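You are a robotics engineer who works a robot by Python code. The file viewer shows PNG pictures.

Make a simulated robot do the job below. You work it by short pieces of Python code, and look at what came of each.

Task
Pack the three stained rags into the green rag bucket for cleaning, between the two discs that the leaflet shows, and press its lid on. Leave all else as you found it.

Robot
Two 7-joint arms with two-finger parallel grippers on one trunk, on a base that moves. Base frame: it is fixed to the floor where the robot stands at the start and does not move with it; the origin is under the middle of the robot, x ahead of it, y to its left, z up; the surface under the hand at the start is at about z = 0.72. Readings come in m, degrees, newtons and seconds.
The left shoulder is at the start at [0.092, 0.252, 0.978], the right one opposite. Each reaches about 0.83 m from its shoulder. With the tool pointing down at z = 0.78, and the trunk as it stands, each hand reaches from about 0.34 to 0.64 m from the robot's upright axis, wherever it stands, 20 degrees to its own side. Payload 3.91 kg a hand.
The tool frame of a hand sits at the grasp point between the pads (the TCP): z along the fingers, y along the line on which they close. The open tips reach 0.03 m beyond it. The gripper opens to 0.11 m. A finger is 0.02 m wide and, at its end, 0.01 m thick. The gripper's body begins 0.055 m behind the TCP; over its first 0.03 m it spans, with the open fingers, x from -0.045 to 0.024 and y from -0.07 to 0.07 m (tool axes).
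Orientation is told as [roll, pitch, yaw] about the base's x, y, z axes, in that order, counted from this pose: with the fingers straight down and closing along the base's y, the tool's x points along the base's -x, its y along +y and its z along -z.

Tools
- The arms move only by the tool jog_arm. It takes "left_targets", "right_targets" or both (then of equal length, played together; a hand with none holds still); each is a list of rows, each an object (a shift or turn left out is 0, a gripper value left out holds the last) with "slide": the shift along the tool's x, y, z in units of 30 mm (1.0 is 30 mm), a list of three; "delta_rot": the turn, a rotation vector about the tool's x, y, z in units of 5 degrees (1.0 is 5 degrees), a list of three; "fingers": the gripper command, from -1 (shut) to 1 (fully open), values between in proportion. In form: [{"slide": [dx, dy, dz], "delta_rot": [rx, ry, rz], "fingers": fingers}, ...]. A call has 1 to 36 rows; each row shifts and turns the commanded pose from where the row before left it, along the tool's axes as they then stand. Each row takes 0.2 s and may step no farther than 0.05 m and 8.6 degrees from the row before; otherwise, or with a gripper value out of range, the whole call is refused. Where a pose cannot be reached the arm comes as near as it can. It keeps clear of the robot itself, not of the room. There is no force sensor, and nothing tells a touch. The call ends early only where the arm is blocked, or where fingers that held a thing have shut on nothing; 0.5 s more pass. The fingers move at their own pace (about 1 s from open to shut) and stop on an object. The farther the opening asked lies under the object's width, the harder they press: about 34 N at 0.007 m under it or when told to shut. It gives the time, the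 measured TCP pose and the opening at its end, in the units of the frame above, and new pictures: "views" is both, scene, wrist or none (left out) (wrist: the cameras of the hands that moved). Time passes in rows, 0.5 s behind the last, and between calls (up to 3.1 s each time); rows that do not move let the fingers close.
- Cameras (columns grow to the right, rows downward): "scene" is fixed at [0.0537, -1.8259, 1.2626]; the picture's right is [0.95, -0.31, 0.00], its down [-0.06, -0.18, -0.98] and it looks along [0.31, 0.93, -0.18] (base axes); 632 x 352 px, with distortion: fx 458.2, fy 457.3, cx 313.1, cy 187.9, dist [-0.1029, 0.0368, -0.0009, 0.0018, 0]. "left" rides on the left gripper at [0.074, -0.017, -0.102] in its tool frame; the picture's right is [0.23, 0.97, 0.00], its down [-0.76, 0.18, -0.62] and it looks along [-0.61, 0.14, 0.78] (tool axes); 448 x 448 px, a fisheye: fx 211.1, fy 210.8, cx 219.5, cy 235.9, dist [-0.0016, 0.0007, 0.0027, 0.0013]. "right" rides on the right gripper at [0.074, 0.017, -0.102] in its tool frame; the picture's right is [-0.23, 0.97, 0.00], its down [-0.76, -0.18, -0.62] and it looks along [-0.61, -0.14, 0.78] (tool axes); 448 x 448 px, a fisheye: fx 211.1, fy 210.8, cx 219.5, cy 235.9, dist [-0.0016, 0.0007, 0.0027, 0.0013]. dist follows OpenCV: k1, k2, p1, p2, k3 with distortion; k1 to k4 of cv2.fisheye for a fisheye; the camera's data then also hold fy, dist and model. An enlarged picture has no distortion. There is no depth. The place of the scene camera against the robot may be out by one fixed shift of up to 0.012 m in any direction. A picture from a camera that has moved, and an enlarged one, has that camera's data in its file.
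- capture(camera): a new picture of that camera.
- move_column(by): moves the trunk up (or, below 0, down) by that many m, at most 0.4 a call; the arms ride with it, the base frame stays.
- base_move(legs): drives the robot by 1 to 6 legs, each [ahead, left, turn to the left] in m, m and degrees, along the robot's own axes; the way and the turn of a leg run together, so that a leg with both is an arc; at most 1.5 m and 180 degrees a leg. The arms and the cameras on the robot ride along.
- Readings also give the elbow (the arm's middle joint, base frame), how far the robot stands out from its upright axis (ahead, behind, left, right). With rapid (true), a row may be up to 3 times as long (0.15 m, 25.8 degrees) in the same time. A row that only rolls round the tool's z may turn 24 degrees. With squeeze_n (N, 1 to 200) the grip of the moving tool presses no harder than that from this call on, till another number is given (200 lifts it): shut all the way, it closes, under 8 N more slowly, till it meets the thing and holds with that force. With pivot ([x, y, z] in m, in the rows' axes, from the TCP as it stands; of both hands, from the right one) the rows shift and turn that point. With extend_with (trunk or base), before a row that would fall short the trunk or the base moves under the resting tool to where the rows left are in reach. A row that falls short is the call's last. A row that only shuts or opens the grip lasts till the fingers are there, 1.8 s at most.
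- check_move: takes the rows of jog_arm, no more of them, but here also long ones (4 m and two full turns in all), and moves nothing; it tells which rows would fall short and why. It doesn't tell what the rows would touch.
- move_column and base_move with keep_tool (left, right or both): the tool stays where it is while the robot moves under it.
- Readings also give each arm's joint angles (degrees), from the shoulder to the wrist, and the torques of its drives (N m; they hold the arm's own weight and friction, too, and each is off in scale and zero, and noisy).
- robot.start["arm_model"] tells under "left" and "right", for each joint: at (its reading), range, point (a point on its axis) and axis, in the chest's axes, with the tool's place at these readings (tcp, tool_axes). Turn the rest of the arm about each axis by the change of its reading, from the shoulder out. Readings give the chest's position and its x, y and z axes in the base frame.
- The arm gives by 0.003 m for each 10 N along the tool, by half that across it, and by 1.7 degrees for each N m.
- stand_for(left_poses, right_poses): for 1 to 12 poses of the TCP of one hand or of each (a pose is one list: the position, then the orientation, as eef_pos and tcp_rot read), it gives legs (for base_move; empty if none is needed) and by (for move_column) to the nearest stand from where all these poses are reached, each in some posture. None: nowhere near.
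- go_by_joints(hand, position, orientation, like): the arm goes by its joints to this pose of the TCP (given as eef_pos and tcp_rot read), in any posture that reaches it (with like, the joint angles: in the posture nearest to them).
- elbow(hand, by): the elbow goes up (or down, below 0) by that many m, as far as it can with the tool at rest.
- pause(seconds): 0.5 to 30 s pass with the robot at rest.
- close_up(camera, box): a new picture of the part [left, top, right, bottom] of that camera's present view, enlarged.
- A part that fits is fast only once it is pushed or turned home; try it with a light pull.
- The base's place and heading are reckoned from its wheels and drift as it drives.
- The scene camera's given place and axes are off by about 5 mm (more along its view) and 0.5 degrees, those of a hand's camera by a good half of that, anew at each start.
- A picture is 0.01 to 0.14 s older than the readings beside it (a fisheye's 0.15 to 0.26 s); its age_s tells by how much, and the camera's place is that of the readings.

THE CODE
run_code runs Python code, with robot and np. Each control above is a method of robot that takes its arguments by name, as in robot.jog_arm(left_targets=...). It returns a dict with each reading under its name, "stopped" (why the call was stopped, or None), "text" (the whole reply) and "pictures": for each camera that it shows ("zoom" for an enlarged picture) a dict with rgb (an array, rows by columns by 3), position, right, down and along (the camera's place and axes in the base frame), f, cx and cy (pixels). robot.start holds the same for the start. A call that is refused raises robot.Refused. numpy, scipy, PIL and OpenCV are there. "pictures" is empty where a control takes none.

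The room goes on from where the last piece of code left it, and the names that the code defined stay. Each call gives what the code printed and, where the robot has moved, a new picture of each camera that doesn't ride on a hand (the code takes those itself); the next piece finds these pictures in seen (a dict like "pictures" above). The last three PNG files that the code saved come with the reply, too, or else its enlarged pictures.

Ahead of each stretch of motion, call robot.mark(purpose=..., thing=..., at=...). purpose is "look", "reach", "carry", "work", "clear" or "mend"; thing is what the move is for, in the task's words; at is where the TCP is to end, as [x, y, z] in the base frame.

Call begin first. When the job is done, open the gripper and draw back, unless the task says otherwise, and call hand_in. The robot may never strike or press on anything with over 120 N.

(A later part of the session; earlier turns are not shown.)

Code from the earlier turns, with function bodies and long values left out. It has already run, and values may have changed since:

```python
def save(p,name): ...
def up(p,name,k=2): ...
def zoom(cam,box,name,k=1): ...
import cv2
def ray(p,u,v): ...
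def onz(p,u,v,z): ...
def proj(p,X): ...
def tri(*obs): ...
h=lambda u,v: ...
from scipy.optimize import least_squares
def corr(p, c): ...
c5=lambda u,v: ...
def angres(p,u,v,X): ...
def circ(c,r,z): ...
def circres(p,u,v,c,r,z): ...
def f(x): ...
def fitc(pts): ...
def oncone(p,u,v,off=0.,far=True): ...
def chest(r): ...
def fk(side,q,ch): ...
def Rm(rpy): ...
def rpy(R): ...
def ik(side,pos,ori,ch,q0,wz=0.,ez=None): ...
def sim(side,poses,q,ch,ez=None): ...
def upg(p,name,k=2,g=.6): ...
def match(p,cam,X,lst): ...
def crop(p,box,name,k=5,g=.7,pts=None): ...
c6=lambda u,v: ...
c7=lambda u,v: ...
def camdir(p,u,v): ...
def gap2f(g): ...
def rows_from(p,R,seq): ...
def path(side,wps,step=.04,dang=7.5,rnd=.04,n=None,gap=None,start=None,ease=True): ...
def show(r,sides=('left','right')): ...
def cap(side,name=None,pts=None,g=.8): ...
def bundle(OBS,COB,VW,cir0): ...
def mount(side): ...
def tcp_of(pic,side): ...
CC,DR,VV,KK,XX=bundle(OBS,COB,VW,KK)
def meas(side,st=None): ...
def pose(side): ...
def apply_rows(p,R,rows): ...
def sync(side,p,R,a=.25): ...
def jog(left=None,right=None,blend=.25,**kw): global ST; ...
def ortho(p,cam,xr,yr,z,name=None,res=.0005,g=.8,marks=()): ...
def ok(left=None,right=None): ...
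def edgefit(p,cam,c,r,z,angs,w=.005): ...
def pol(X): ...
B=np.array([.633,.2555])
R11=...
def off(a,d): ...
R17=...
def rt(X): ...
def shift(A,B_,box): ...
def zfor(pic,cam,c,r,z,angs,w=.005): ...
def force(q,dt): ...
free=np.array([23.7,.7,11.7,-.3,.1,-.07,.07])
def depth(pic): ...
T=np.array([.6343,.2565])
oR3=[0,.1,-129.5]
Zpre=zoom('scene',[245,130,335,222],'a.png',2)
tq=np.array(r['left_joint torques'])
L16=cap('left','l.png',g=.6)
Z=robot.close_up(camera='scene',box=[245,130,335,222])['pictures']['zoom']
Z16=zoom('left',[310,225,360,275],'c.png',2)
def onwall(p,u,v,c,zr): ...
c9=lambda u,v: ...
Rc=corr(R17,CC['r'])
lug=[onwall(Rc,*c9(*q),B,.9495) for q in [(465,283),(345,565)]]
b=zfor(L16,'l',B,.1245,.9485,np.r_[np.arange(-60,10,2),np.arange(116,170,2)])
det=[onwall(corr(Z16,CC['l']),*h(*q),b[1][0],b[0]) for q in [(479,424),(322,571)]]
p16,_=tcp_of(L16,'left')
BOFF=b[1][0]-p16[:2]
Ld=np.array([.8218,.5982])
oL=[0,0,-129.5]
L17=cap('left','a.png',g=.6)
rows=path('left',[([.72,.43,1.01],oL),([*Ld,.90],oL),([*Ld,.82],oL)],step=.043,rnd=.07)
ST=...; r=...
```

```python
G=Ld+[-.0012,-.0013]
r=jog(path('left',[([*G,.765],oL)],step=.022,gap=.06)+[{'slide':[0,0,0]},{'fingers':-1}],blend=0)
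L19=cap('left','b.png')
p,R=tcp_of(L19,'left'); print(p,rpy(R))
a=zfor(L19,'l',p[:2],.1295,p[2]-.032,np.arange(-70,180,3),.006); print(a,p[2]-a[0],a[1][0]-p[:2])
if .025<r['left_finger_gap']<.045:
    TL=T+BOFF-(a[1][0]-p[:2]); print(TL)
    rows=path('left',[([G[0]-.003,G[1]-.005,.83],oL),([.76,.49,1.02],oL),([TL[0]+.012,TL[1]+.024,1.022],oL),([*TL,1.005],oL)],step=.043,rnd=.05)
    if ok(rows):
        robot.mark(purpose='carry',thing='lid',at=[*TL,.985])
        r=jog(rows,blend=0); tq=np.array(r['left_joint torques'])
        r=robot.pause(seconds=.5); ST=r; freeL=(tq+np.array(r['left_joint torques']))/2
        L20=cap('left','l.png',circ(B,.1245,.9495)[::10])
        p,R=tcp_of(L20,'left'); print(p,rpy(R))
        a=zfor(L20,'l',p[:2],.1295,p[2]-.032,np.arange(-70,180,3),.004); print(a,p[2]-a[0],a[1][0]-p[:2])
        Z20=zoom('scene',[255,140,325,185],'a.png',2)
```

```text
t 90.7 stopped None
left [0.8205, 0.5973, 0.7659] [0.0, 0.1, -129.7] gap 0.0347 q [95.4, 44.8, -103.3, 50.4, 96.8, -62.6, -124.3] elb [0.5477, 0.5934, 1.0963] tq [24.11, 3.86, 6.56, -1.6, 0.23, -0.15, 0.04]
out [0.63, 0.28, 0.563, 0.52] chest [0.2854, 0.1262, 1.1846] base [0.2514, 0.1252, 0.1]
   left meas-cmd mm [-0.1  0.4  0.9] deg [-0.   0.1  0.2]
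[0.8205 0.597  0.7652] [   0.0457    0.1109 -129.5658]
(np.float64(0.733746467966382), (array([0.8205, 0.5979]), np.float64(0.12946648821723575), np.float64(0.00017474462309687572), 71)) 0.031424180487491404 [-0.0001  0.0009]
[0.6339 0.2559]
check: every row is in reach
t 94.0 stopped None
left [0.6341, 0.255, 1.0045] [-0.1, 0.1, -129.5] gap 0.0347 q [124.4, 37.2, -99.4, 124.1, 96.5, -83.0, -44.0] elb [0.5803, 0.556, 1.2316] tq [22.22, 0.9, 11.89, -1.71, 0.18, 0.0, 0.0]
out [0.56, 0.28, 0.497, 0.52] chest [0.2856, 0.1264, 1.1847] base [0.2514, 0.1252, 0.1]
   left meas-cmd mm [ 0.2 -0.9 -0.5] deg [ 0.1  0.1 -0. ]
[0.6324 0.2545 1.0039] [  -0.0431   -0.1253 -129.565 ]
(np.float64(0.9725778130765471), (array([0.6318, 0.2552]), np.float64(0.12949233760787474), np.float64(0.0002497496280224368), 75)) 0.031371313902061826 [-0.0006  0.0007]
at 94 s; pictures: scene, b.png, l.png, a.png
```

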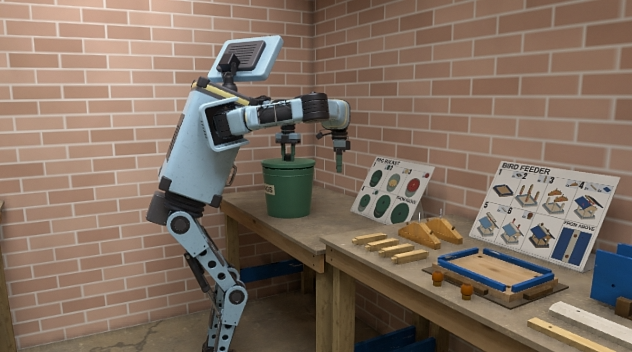

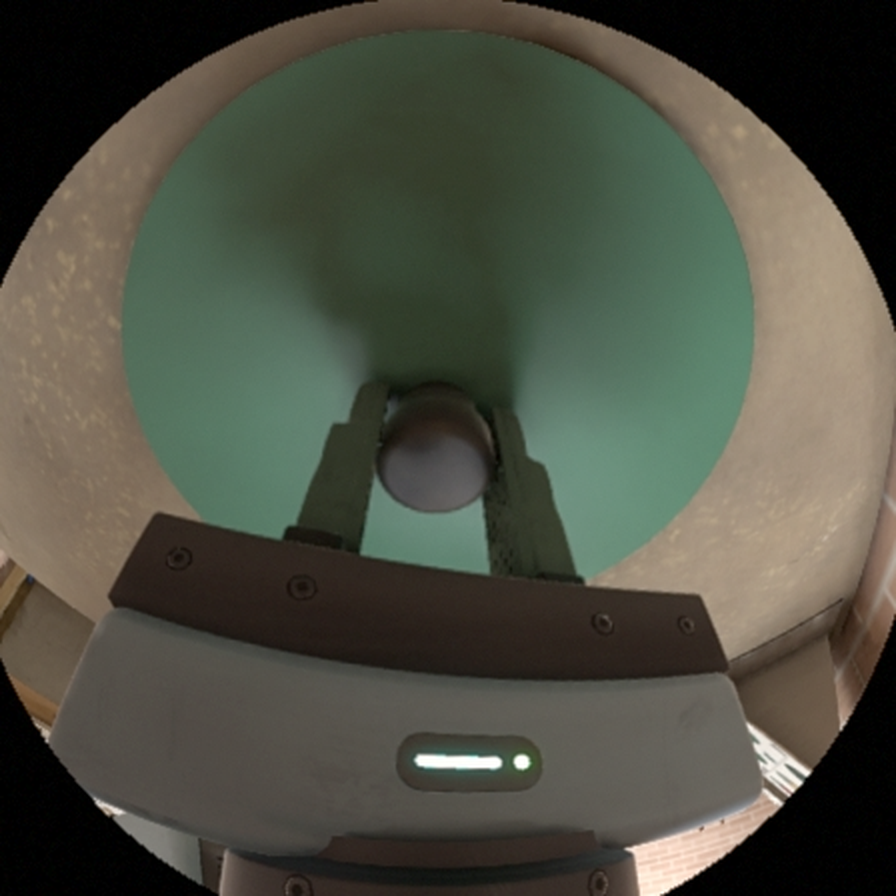

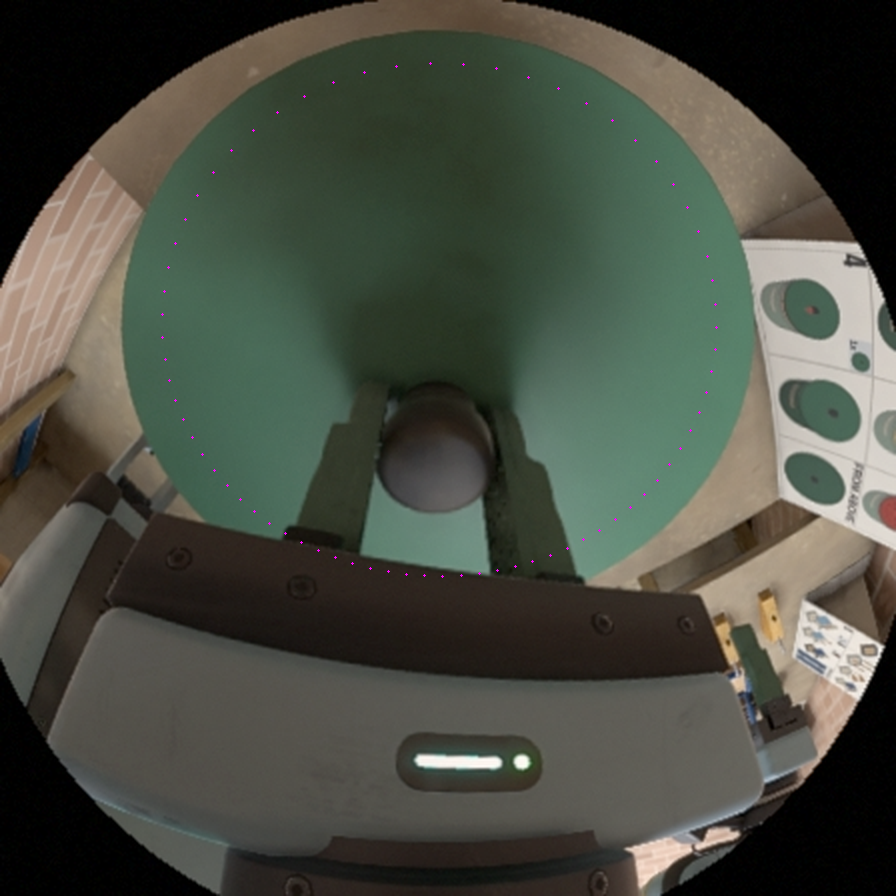

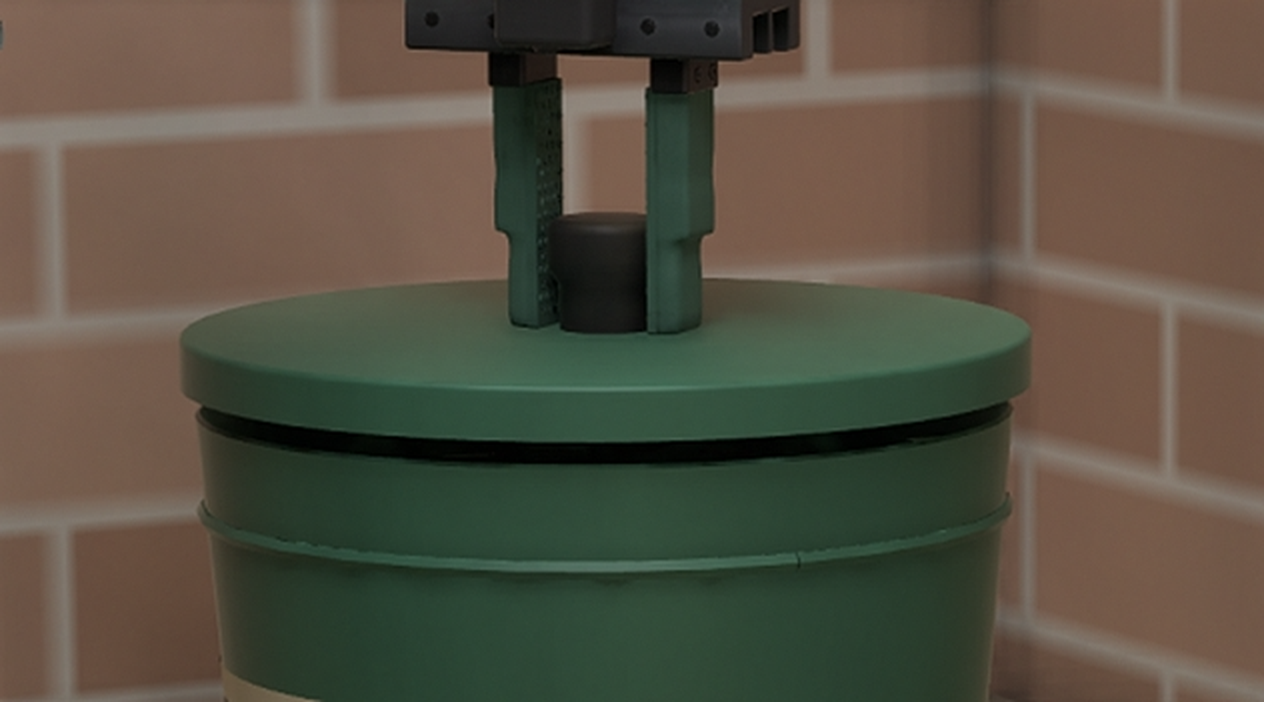

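```python
p,R=tcp_of(L17,'left'); print(p,rpy(R))
b17=zfor(L17,'l',B,.1245,.9475,np.arange(-50,180,3),.006); print(b17,b17[1][0]-p[:2])
# relative pose between L17 and L20 from the background
g=lambda p:cv2.createCLAHE(3,(8,8)).apply(cv2.cvtColor(p['rgb'],cv2.COLOR_RGB2GRAY))
m=np.zeros((448,448),np.uint8); cv2.circle(m,(219,236),225,255,-1); cv2.ellipse(m,(219,160),(167,155),0,0,360,0,-1); m[250:,:]=0; m[210:,:100]=0
p0=cv2.goodFeaturesToTrack(g(L20),200,.01,4,mask=m); p1,st,_=cv2.calcOpticalFlowPyrLK(g(L20),g(L17),p0,None,winSize=(11,11),maxLevel=1)
p0=p0[st[:,0]==1,0];p1=p1[st[:,0]==1,0]; print(len(p0))
A17=corr(L17,CC['l']);A20=corr(L20,CC['l'])
nl=np.array([np.cos(np.radians(11))*np.sin(np.radians(62)),np.sin(np.radians(11))*np.sin(np.radians(62)),-np.cos(np.radians(62))])
X=[];U=[]
for (u0,v0),(u,v) in zip(p0,p1):
    o,d=ray(A17,u,v); P=onz(A17,u,v,.72)
    if u>372 and 124<v<250: P=o+d*((np.array([.925,.178,.72])-o)@nl)/(d@nl)
    elif P[1]>.767+.195*P[0]: n_=np.array([-.195,1,0]); P=o+d*(.767-o@n_)/(d@n_)
    elif P[0]<.515-.195*P[1]: continue
    X.append(P);U.append((u0,v0))
X=np.array(X);U=np.array(U)
s=least_squares(lambda c:(proj(corr(A20,c),X)-U).ravel(),np.zeros(6),loss='cauchy',f_scale=.2,x_scale=.001); print(len(X),s.x,np.median(np.abs(s.fun)))
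L20b=corr(L20,s.x); a=zfor(L20b,'l',B,.1295,.972,np.arange(-70,180,3),.005); print(a,'lid - rim',a[1][0]-b17[1][0],a[0]-b17[0])
```

```text
[0.6329 0.2568 0.9987] [   0.1309    0.2693 -129.4714]
(np.float64(0.9519049569423931), (array([0.6325, 0.2574]), np.float64(0.12443909465555716), np.float64(0.00028486131036934066), 65)) [-0.0004  0.0006]
179
118 [ 0.0009  0.0037 -0.0034  0.0009 -0.002  -0.0028] 0.11584995735906034
(np.float64(0.977422449964988), (array([0.6317, 0.2545]), np.float64(0.12962066911146697), np.float64(0.00031140840791435095), 76)) lid - rim [-0.0008 -0.0029] 0.025517493022594873
at 94 s; pictures: none, as the robot has not moved
```

```python
ch=chest(ST)
print(fk('left',[124.1,37.8,-100.1,124.6,95.4,-82.5,-44.0],ch)[0],fk('left',[116.7,36.5,-105.8,123.5,85.0,-77.2,-42.5],ch)[0],fk('left',ST['left_joint angles'],ch)[0])
TL2=TL+[.0004,.0022]
robot.mark(purpose='work',thing='lid',at=[*TL2,.985])
rows=rows_from(*pose('left'),[(np.r_[TL2,z],Rm(oL),None) for z in (1.002,.997,.991,.984,.977,.971,.967)])
r=jog(rows,blend=0); tq=np.array(r['left_joint torques'])
r=robot.pause(seconds=.5); ST=r; show(r,['left'])
print(force(ST['left_joint angles'],(tq+np.array(ST['left_joint torques']))/2-freeL))
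L21=cap('left','l.png')
p,R=tcp_of(L21,'left'); print(p,rpy(R))
a=zfor(L21,'l',p[:2],.1295,p[2]-.031,np.arange(-70,180,3),.004); print(a,p[2]-a[0],a[1][0]-p[:2])
Z21=zoom('scene',[255,140,325,185],'a.png',2)
Z21b=robot.close_up(camera='scene',box=[245,130,335,222])['pictures']['zoom']
```

```text
[0.6347 0.2582 1.0003] [0.6345 0.2573 0.9279] [0.6344 0.255  1.0057]
t 96.0 stopped None
left [0.6328, 0.2569, 0.9843] [0.1, 0.3, -129.7] gap 0.0347 q [122.7, 37.5, -101.9, 124.1, 93.5, -80.8, -44.3] elb [0.5836, 0.5581, 1.2201] tq [2.78, 0.39, -5.78, -0.96, -0.51, 0.05, -0.02]
out [0.558, 0.28, 0.499, 0.52] chest [0.2837, 0.1263, 1.1847] base [0.2514, 0.1253, 0.1]
   left meas-cmd mm [-1.5 -1.2 17.3] deg [-0.1  0.3  0.2]
t 96.5 stopped None
left [0.6328, 0.2569, 0.9843] [0.1, 0.3, -129.7] gap 0.0347 q [122.8, 37.5, -101.8, 124.1, 93.5, -80.9, -44.3] elb [0.5803, 0.5559, 1.2238] tq [4.85, 0.19, -5.49, -0.7, -0.44, 0.07, 0.05]
out [0.558, 0.28, 0.499, 0.521] chest [0.2839, 0.1261, 1.1843] base [0.2514, 0.1252, 0.1]
[  1.1044   1.4045 -59.4192  -0.3083  -0.4579   0.0036]
[0.6331 0.256  0.983 ] [   0.1612    0.0798 -129.5356]
(np.float64(0.9516706873203933), (array([0.6328, 0.2567]), np.float64(0.12951990310604833), np.float64(0.00020740330849265925), 70)) 0.03137517933413847 [-0.0003  0.0007]
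at 97 s; pictures: scene, l.png, a.png
```

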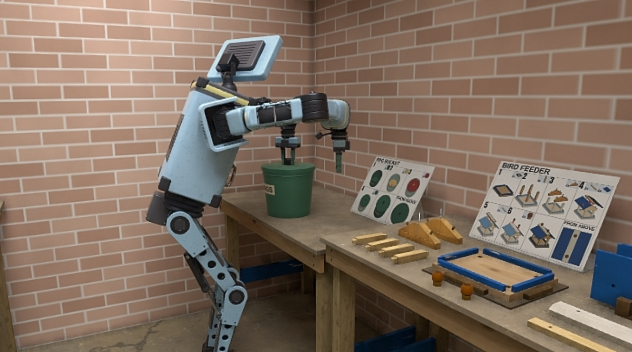

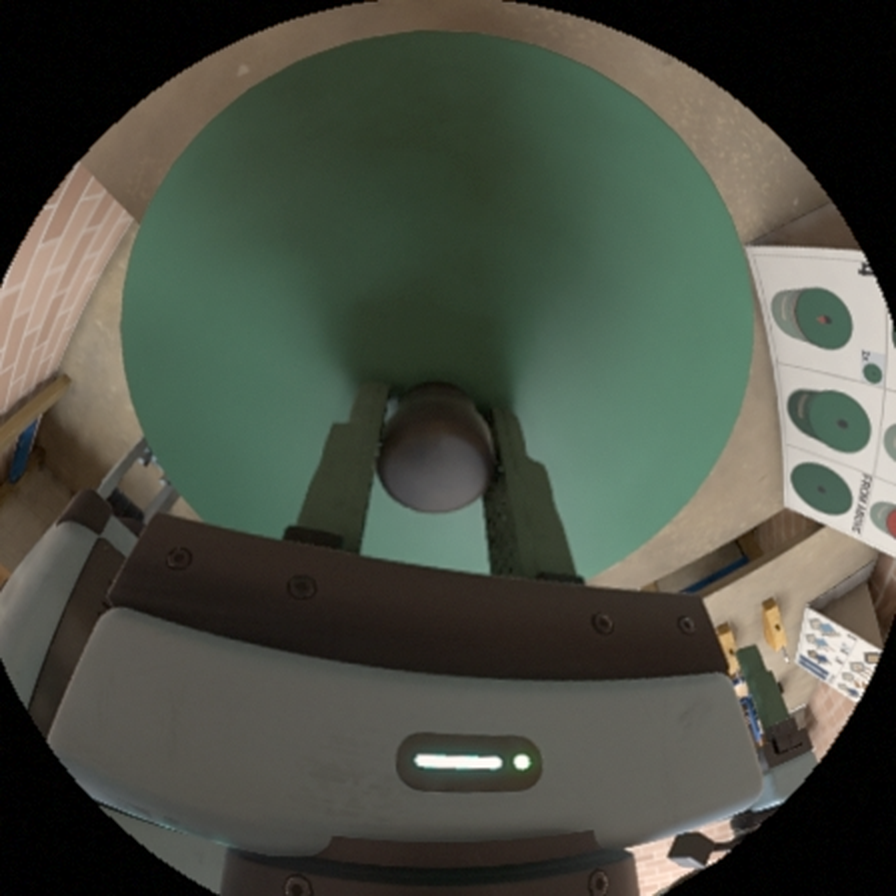

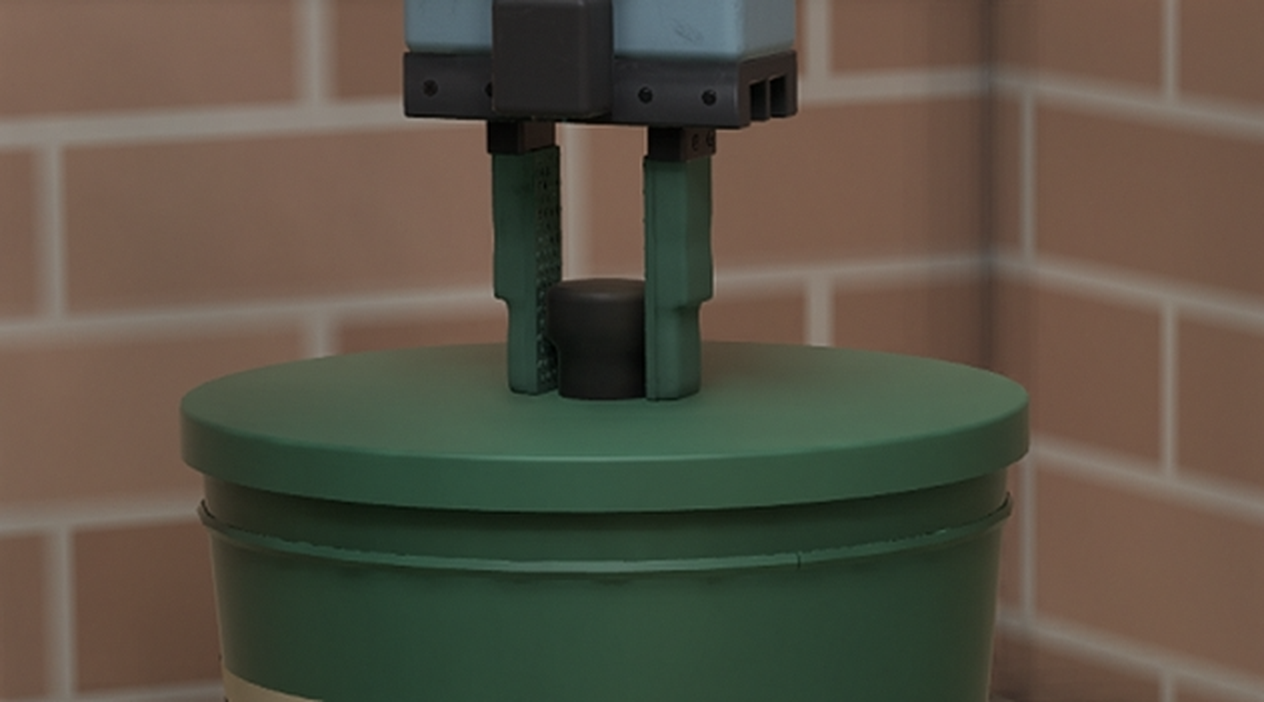

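```python
TL3=TL2+[-.0004,-.0006]
rows=rows_from(*pose('left'),[(np.r_[TL3,z],Rm(oL),None) for z in (.977,.9835,.9861)])
r=jog(rows,blend=0); tq=np.array(r['left_joint torques'])
r=robot.pause(seconds=.5); ST=r; show(r,['left'])
print(force(ST['left_joint angles'],(tq+np.array(ST['left_joint torques']))/2-freeL))
Z22=zoom('scene',[255,140,325,185],'a.png',2)
Z22b=robot.close_up(camera='scene',box=[245,130,335,222])['pictures']['zoom']
print('knob',shift(Z21,Z22,(240,130,365,205)),'lid edge',shift(Z21,Z22,(85,185,130,240)),'label',shift(Z21b,Z22b,(225,190,280,265)))
```

```text
t 97.4 stopped None
left [0.6352, 0.2588, 0.9836] [0.0, 0.1, -129.6] gap 0.0347 q [122.8, 37.7, -101.5, 124.5, 93.6, -81.1, -44.1] elb [0.5829, 0.5603, 1.2192] tq [25.92, 1.72, 14.21, -1.85, -0.19, -0.26, 0.16]
out [0.56, 0.28, 0.5, 0.52] chest [0.2865, 0.1262, 1.1848] base [0.2514, 0.1252, 0.1]
   left meas-cmd mm [ 1.3  1.3 -2.5] deg [-0.   0.1  0.1]
t 98.0 stopped None
left [0.6354, 0.2591, 0.9836] [0.0, 0.1, -129.6] gap 0.0347 q [122.8, 37.7, -101.5, 124.5, 93.6, -81.1, -44.1] elb [0.5829, 0.5603, 1.2192] tq [27.02, 0.98, 15.36, -1.89, 0.04, -0.12, 0.04]
out [0.56, 0.28, 0.501, 0.52] chest [0.2864, 0.1263, 1.1851] base [0.2514, 0.1252, 0.1]
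[-0.9734  0.5726 10.5079  0.0601 -0.3908  0.0904]
knob [ 0.2779 -0.2498] lid edge [ 0.4282 -0.1103] label [ 0.2891 -0.361 ]
at 98 s; pictures: scene, a.png
```

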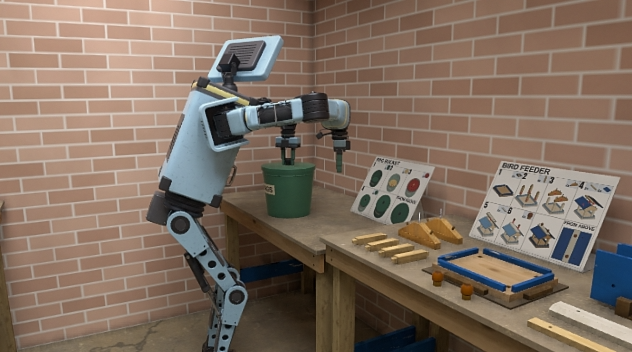

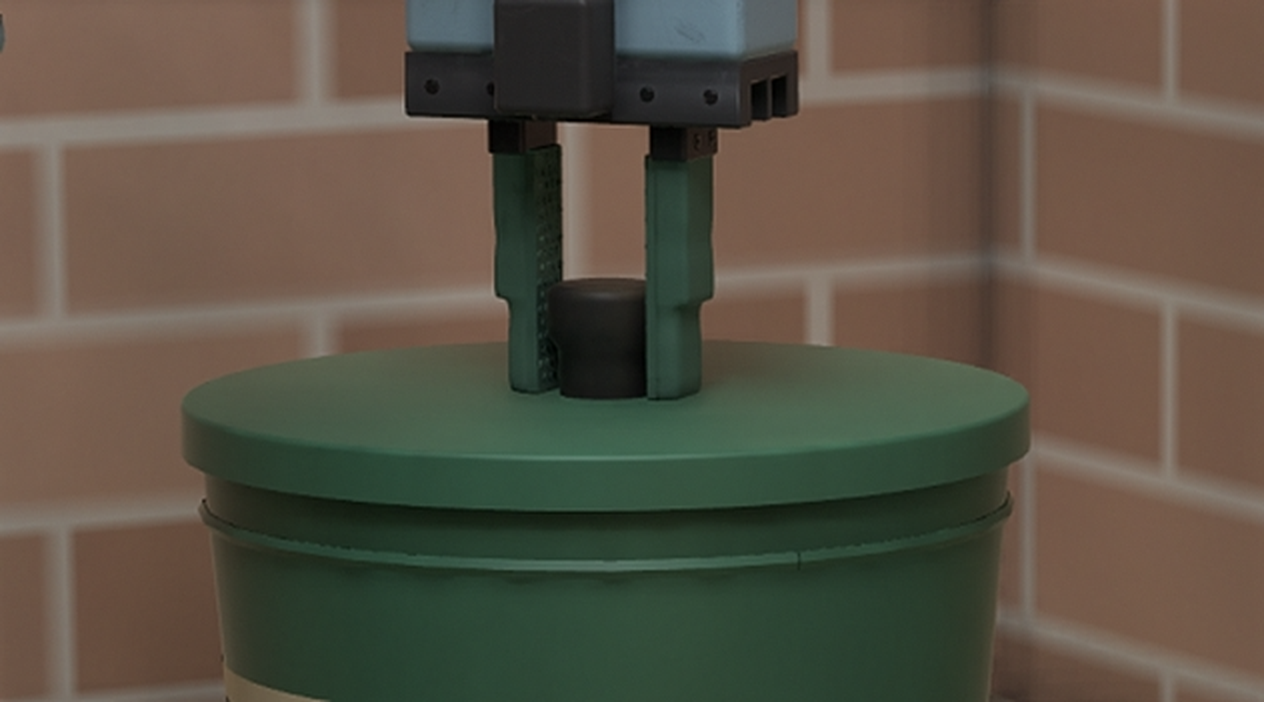

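```python
robot.mark(purpose='clear',thing='lid',at=[.62,.40,1.08])
rows=rows_from(*pose('left'),[(np.r_[TL3,.9825],Rm(oL),None)])+[{'fingers':1}]
rows+=path('left',[([*TL3,1.07],oL),([.62,.40,1.08],oL)],step=.04,rnd=.04,start=(np.r_[TL3,.9825],Rm(oL)))
if ok(rows):
    r=jog(rows,blend=0)
    Z23=zoom('scene',[255,140,325,185],'a.png',2)
    print('lid edge',shift(Z22,Z23,(85,185,130,240)),shift(Z22,Z23,(480,185,525,240)))
    L23=cap('left','l.png')
    Z=zoom('scene',[205,110,445,245],'b.png',2)
```

```text
check: every row is in reach
t 100.9 stopped None
left [0.6209, 0.4009, 1.0821] [0.0, 0.1, -129.6] gap 0.1102 q [134.2, 64.1, -95.2, 128.9, 106.2, -95.0, -64.7] elb [0.4647, 0.6648, 1.2355] tq [17.34, -2.29, 9.96, -2.88, 0.04, -0.13, 0.07]
out [0.56, 0.28, 0.604, 0.52] chest [0.2869, 0.1262, 1.184] base [0.2514, 0.1252, 0.1]
   left meas-cmd mm [0.9 0.9 2.1] deg [-0.   0.1  0.1]
lid edge [0.1165 0.4923] [-0.099  -0.0078]
at 101 s; pictures: scene, a.png, l.png, b.png
```

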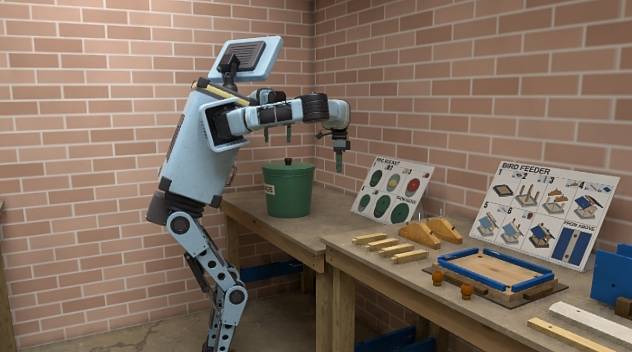

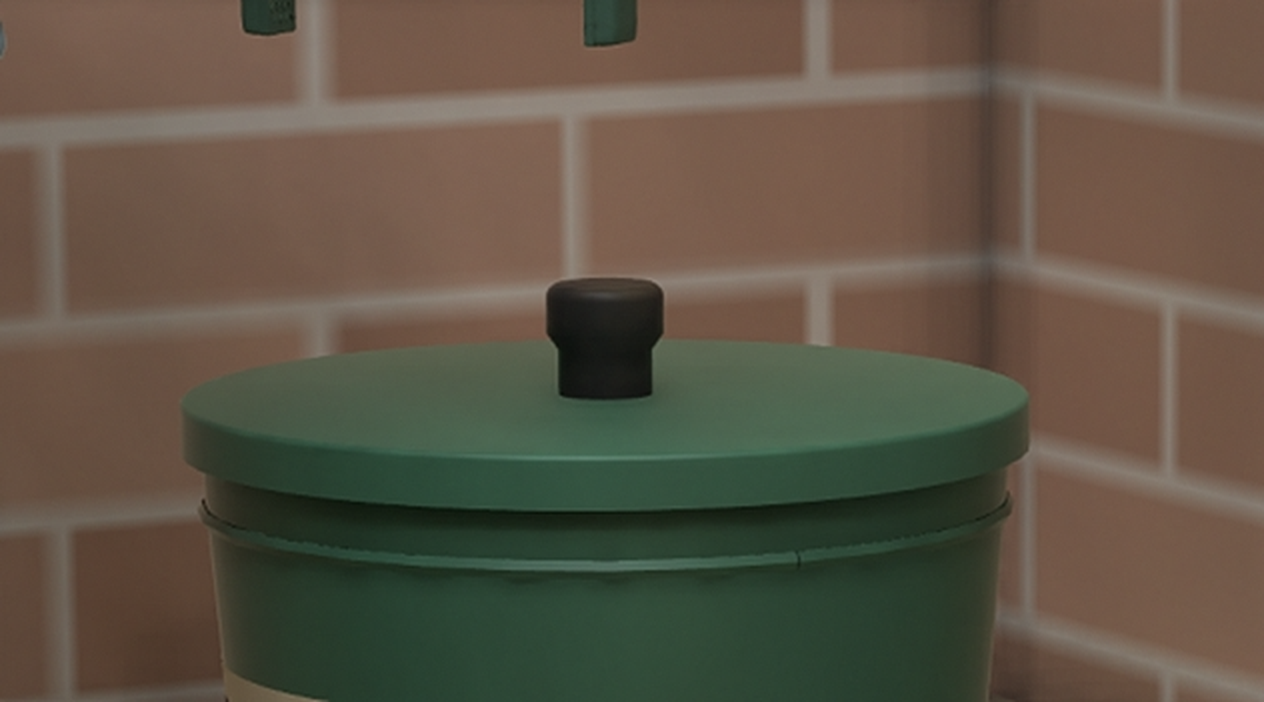

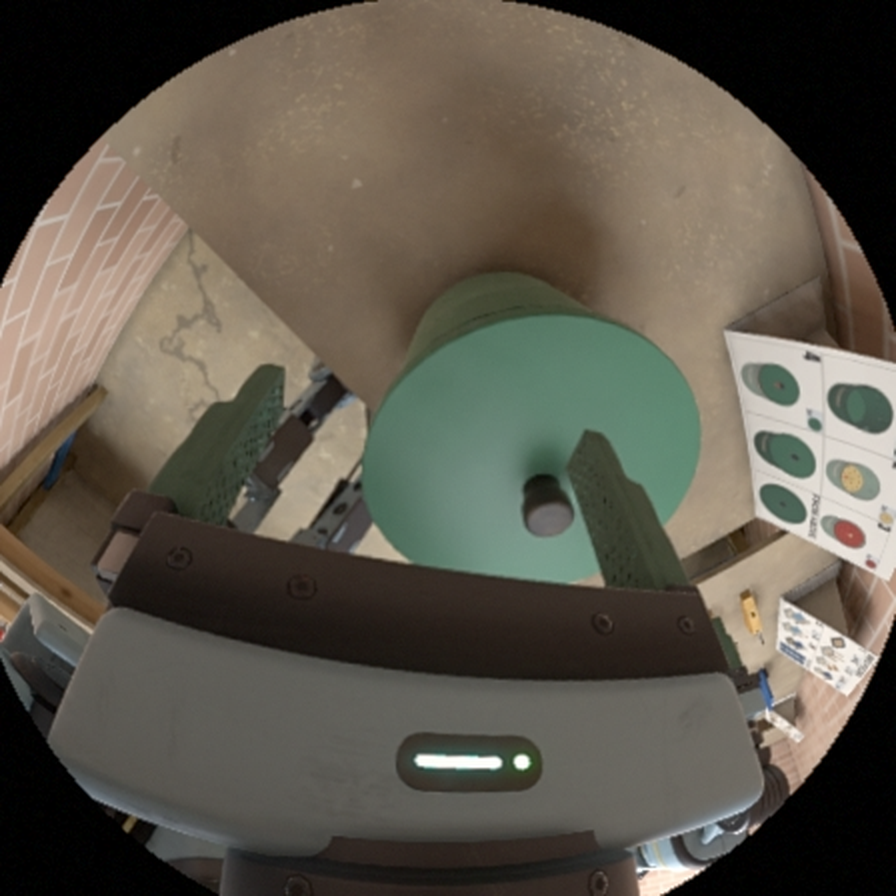

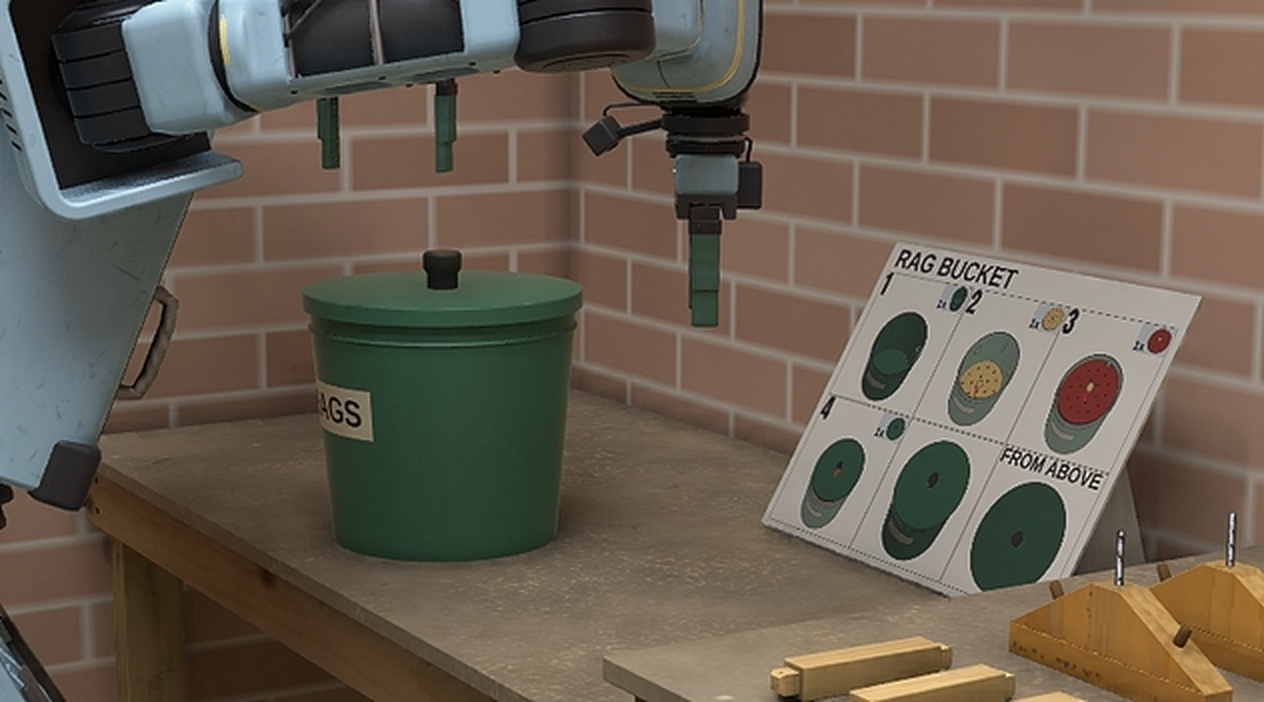

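Request:
hand_in()

```text
Handed in.
```

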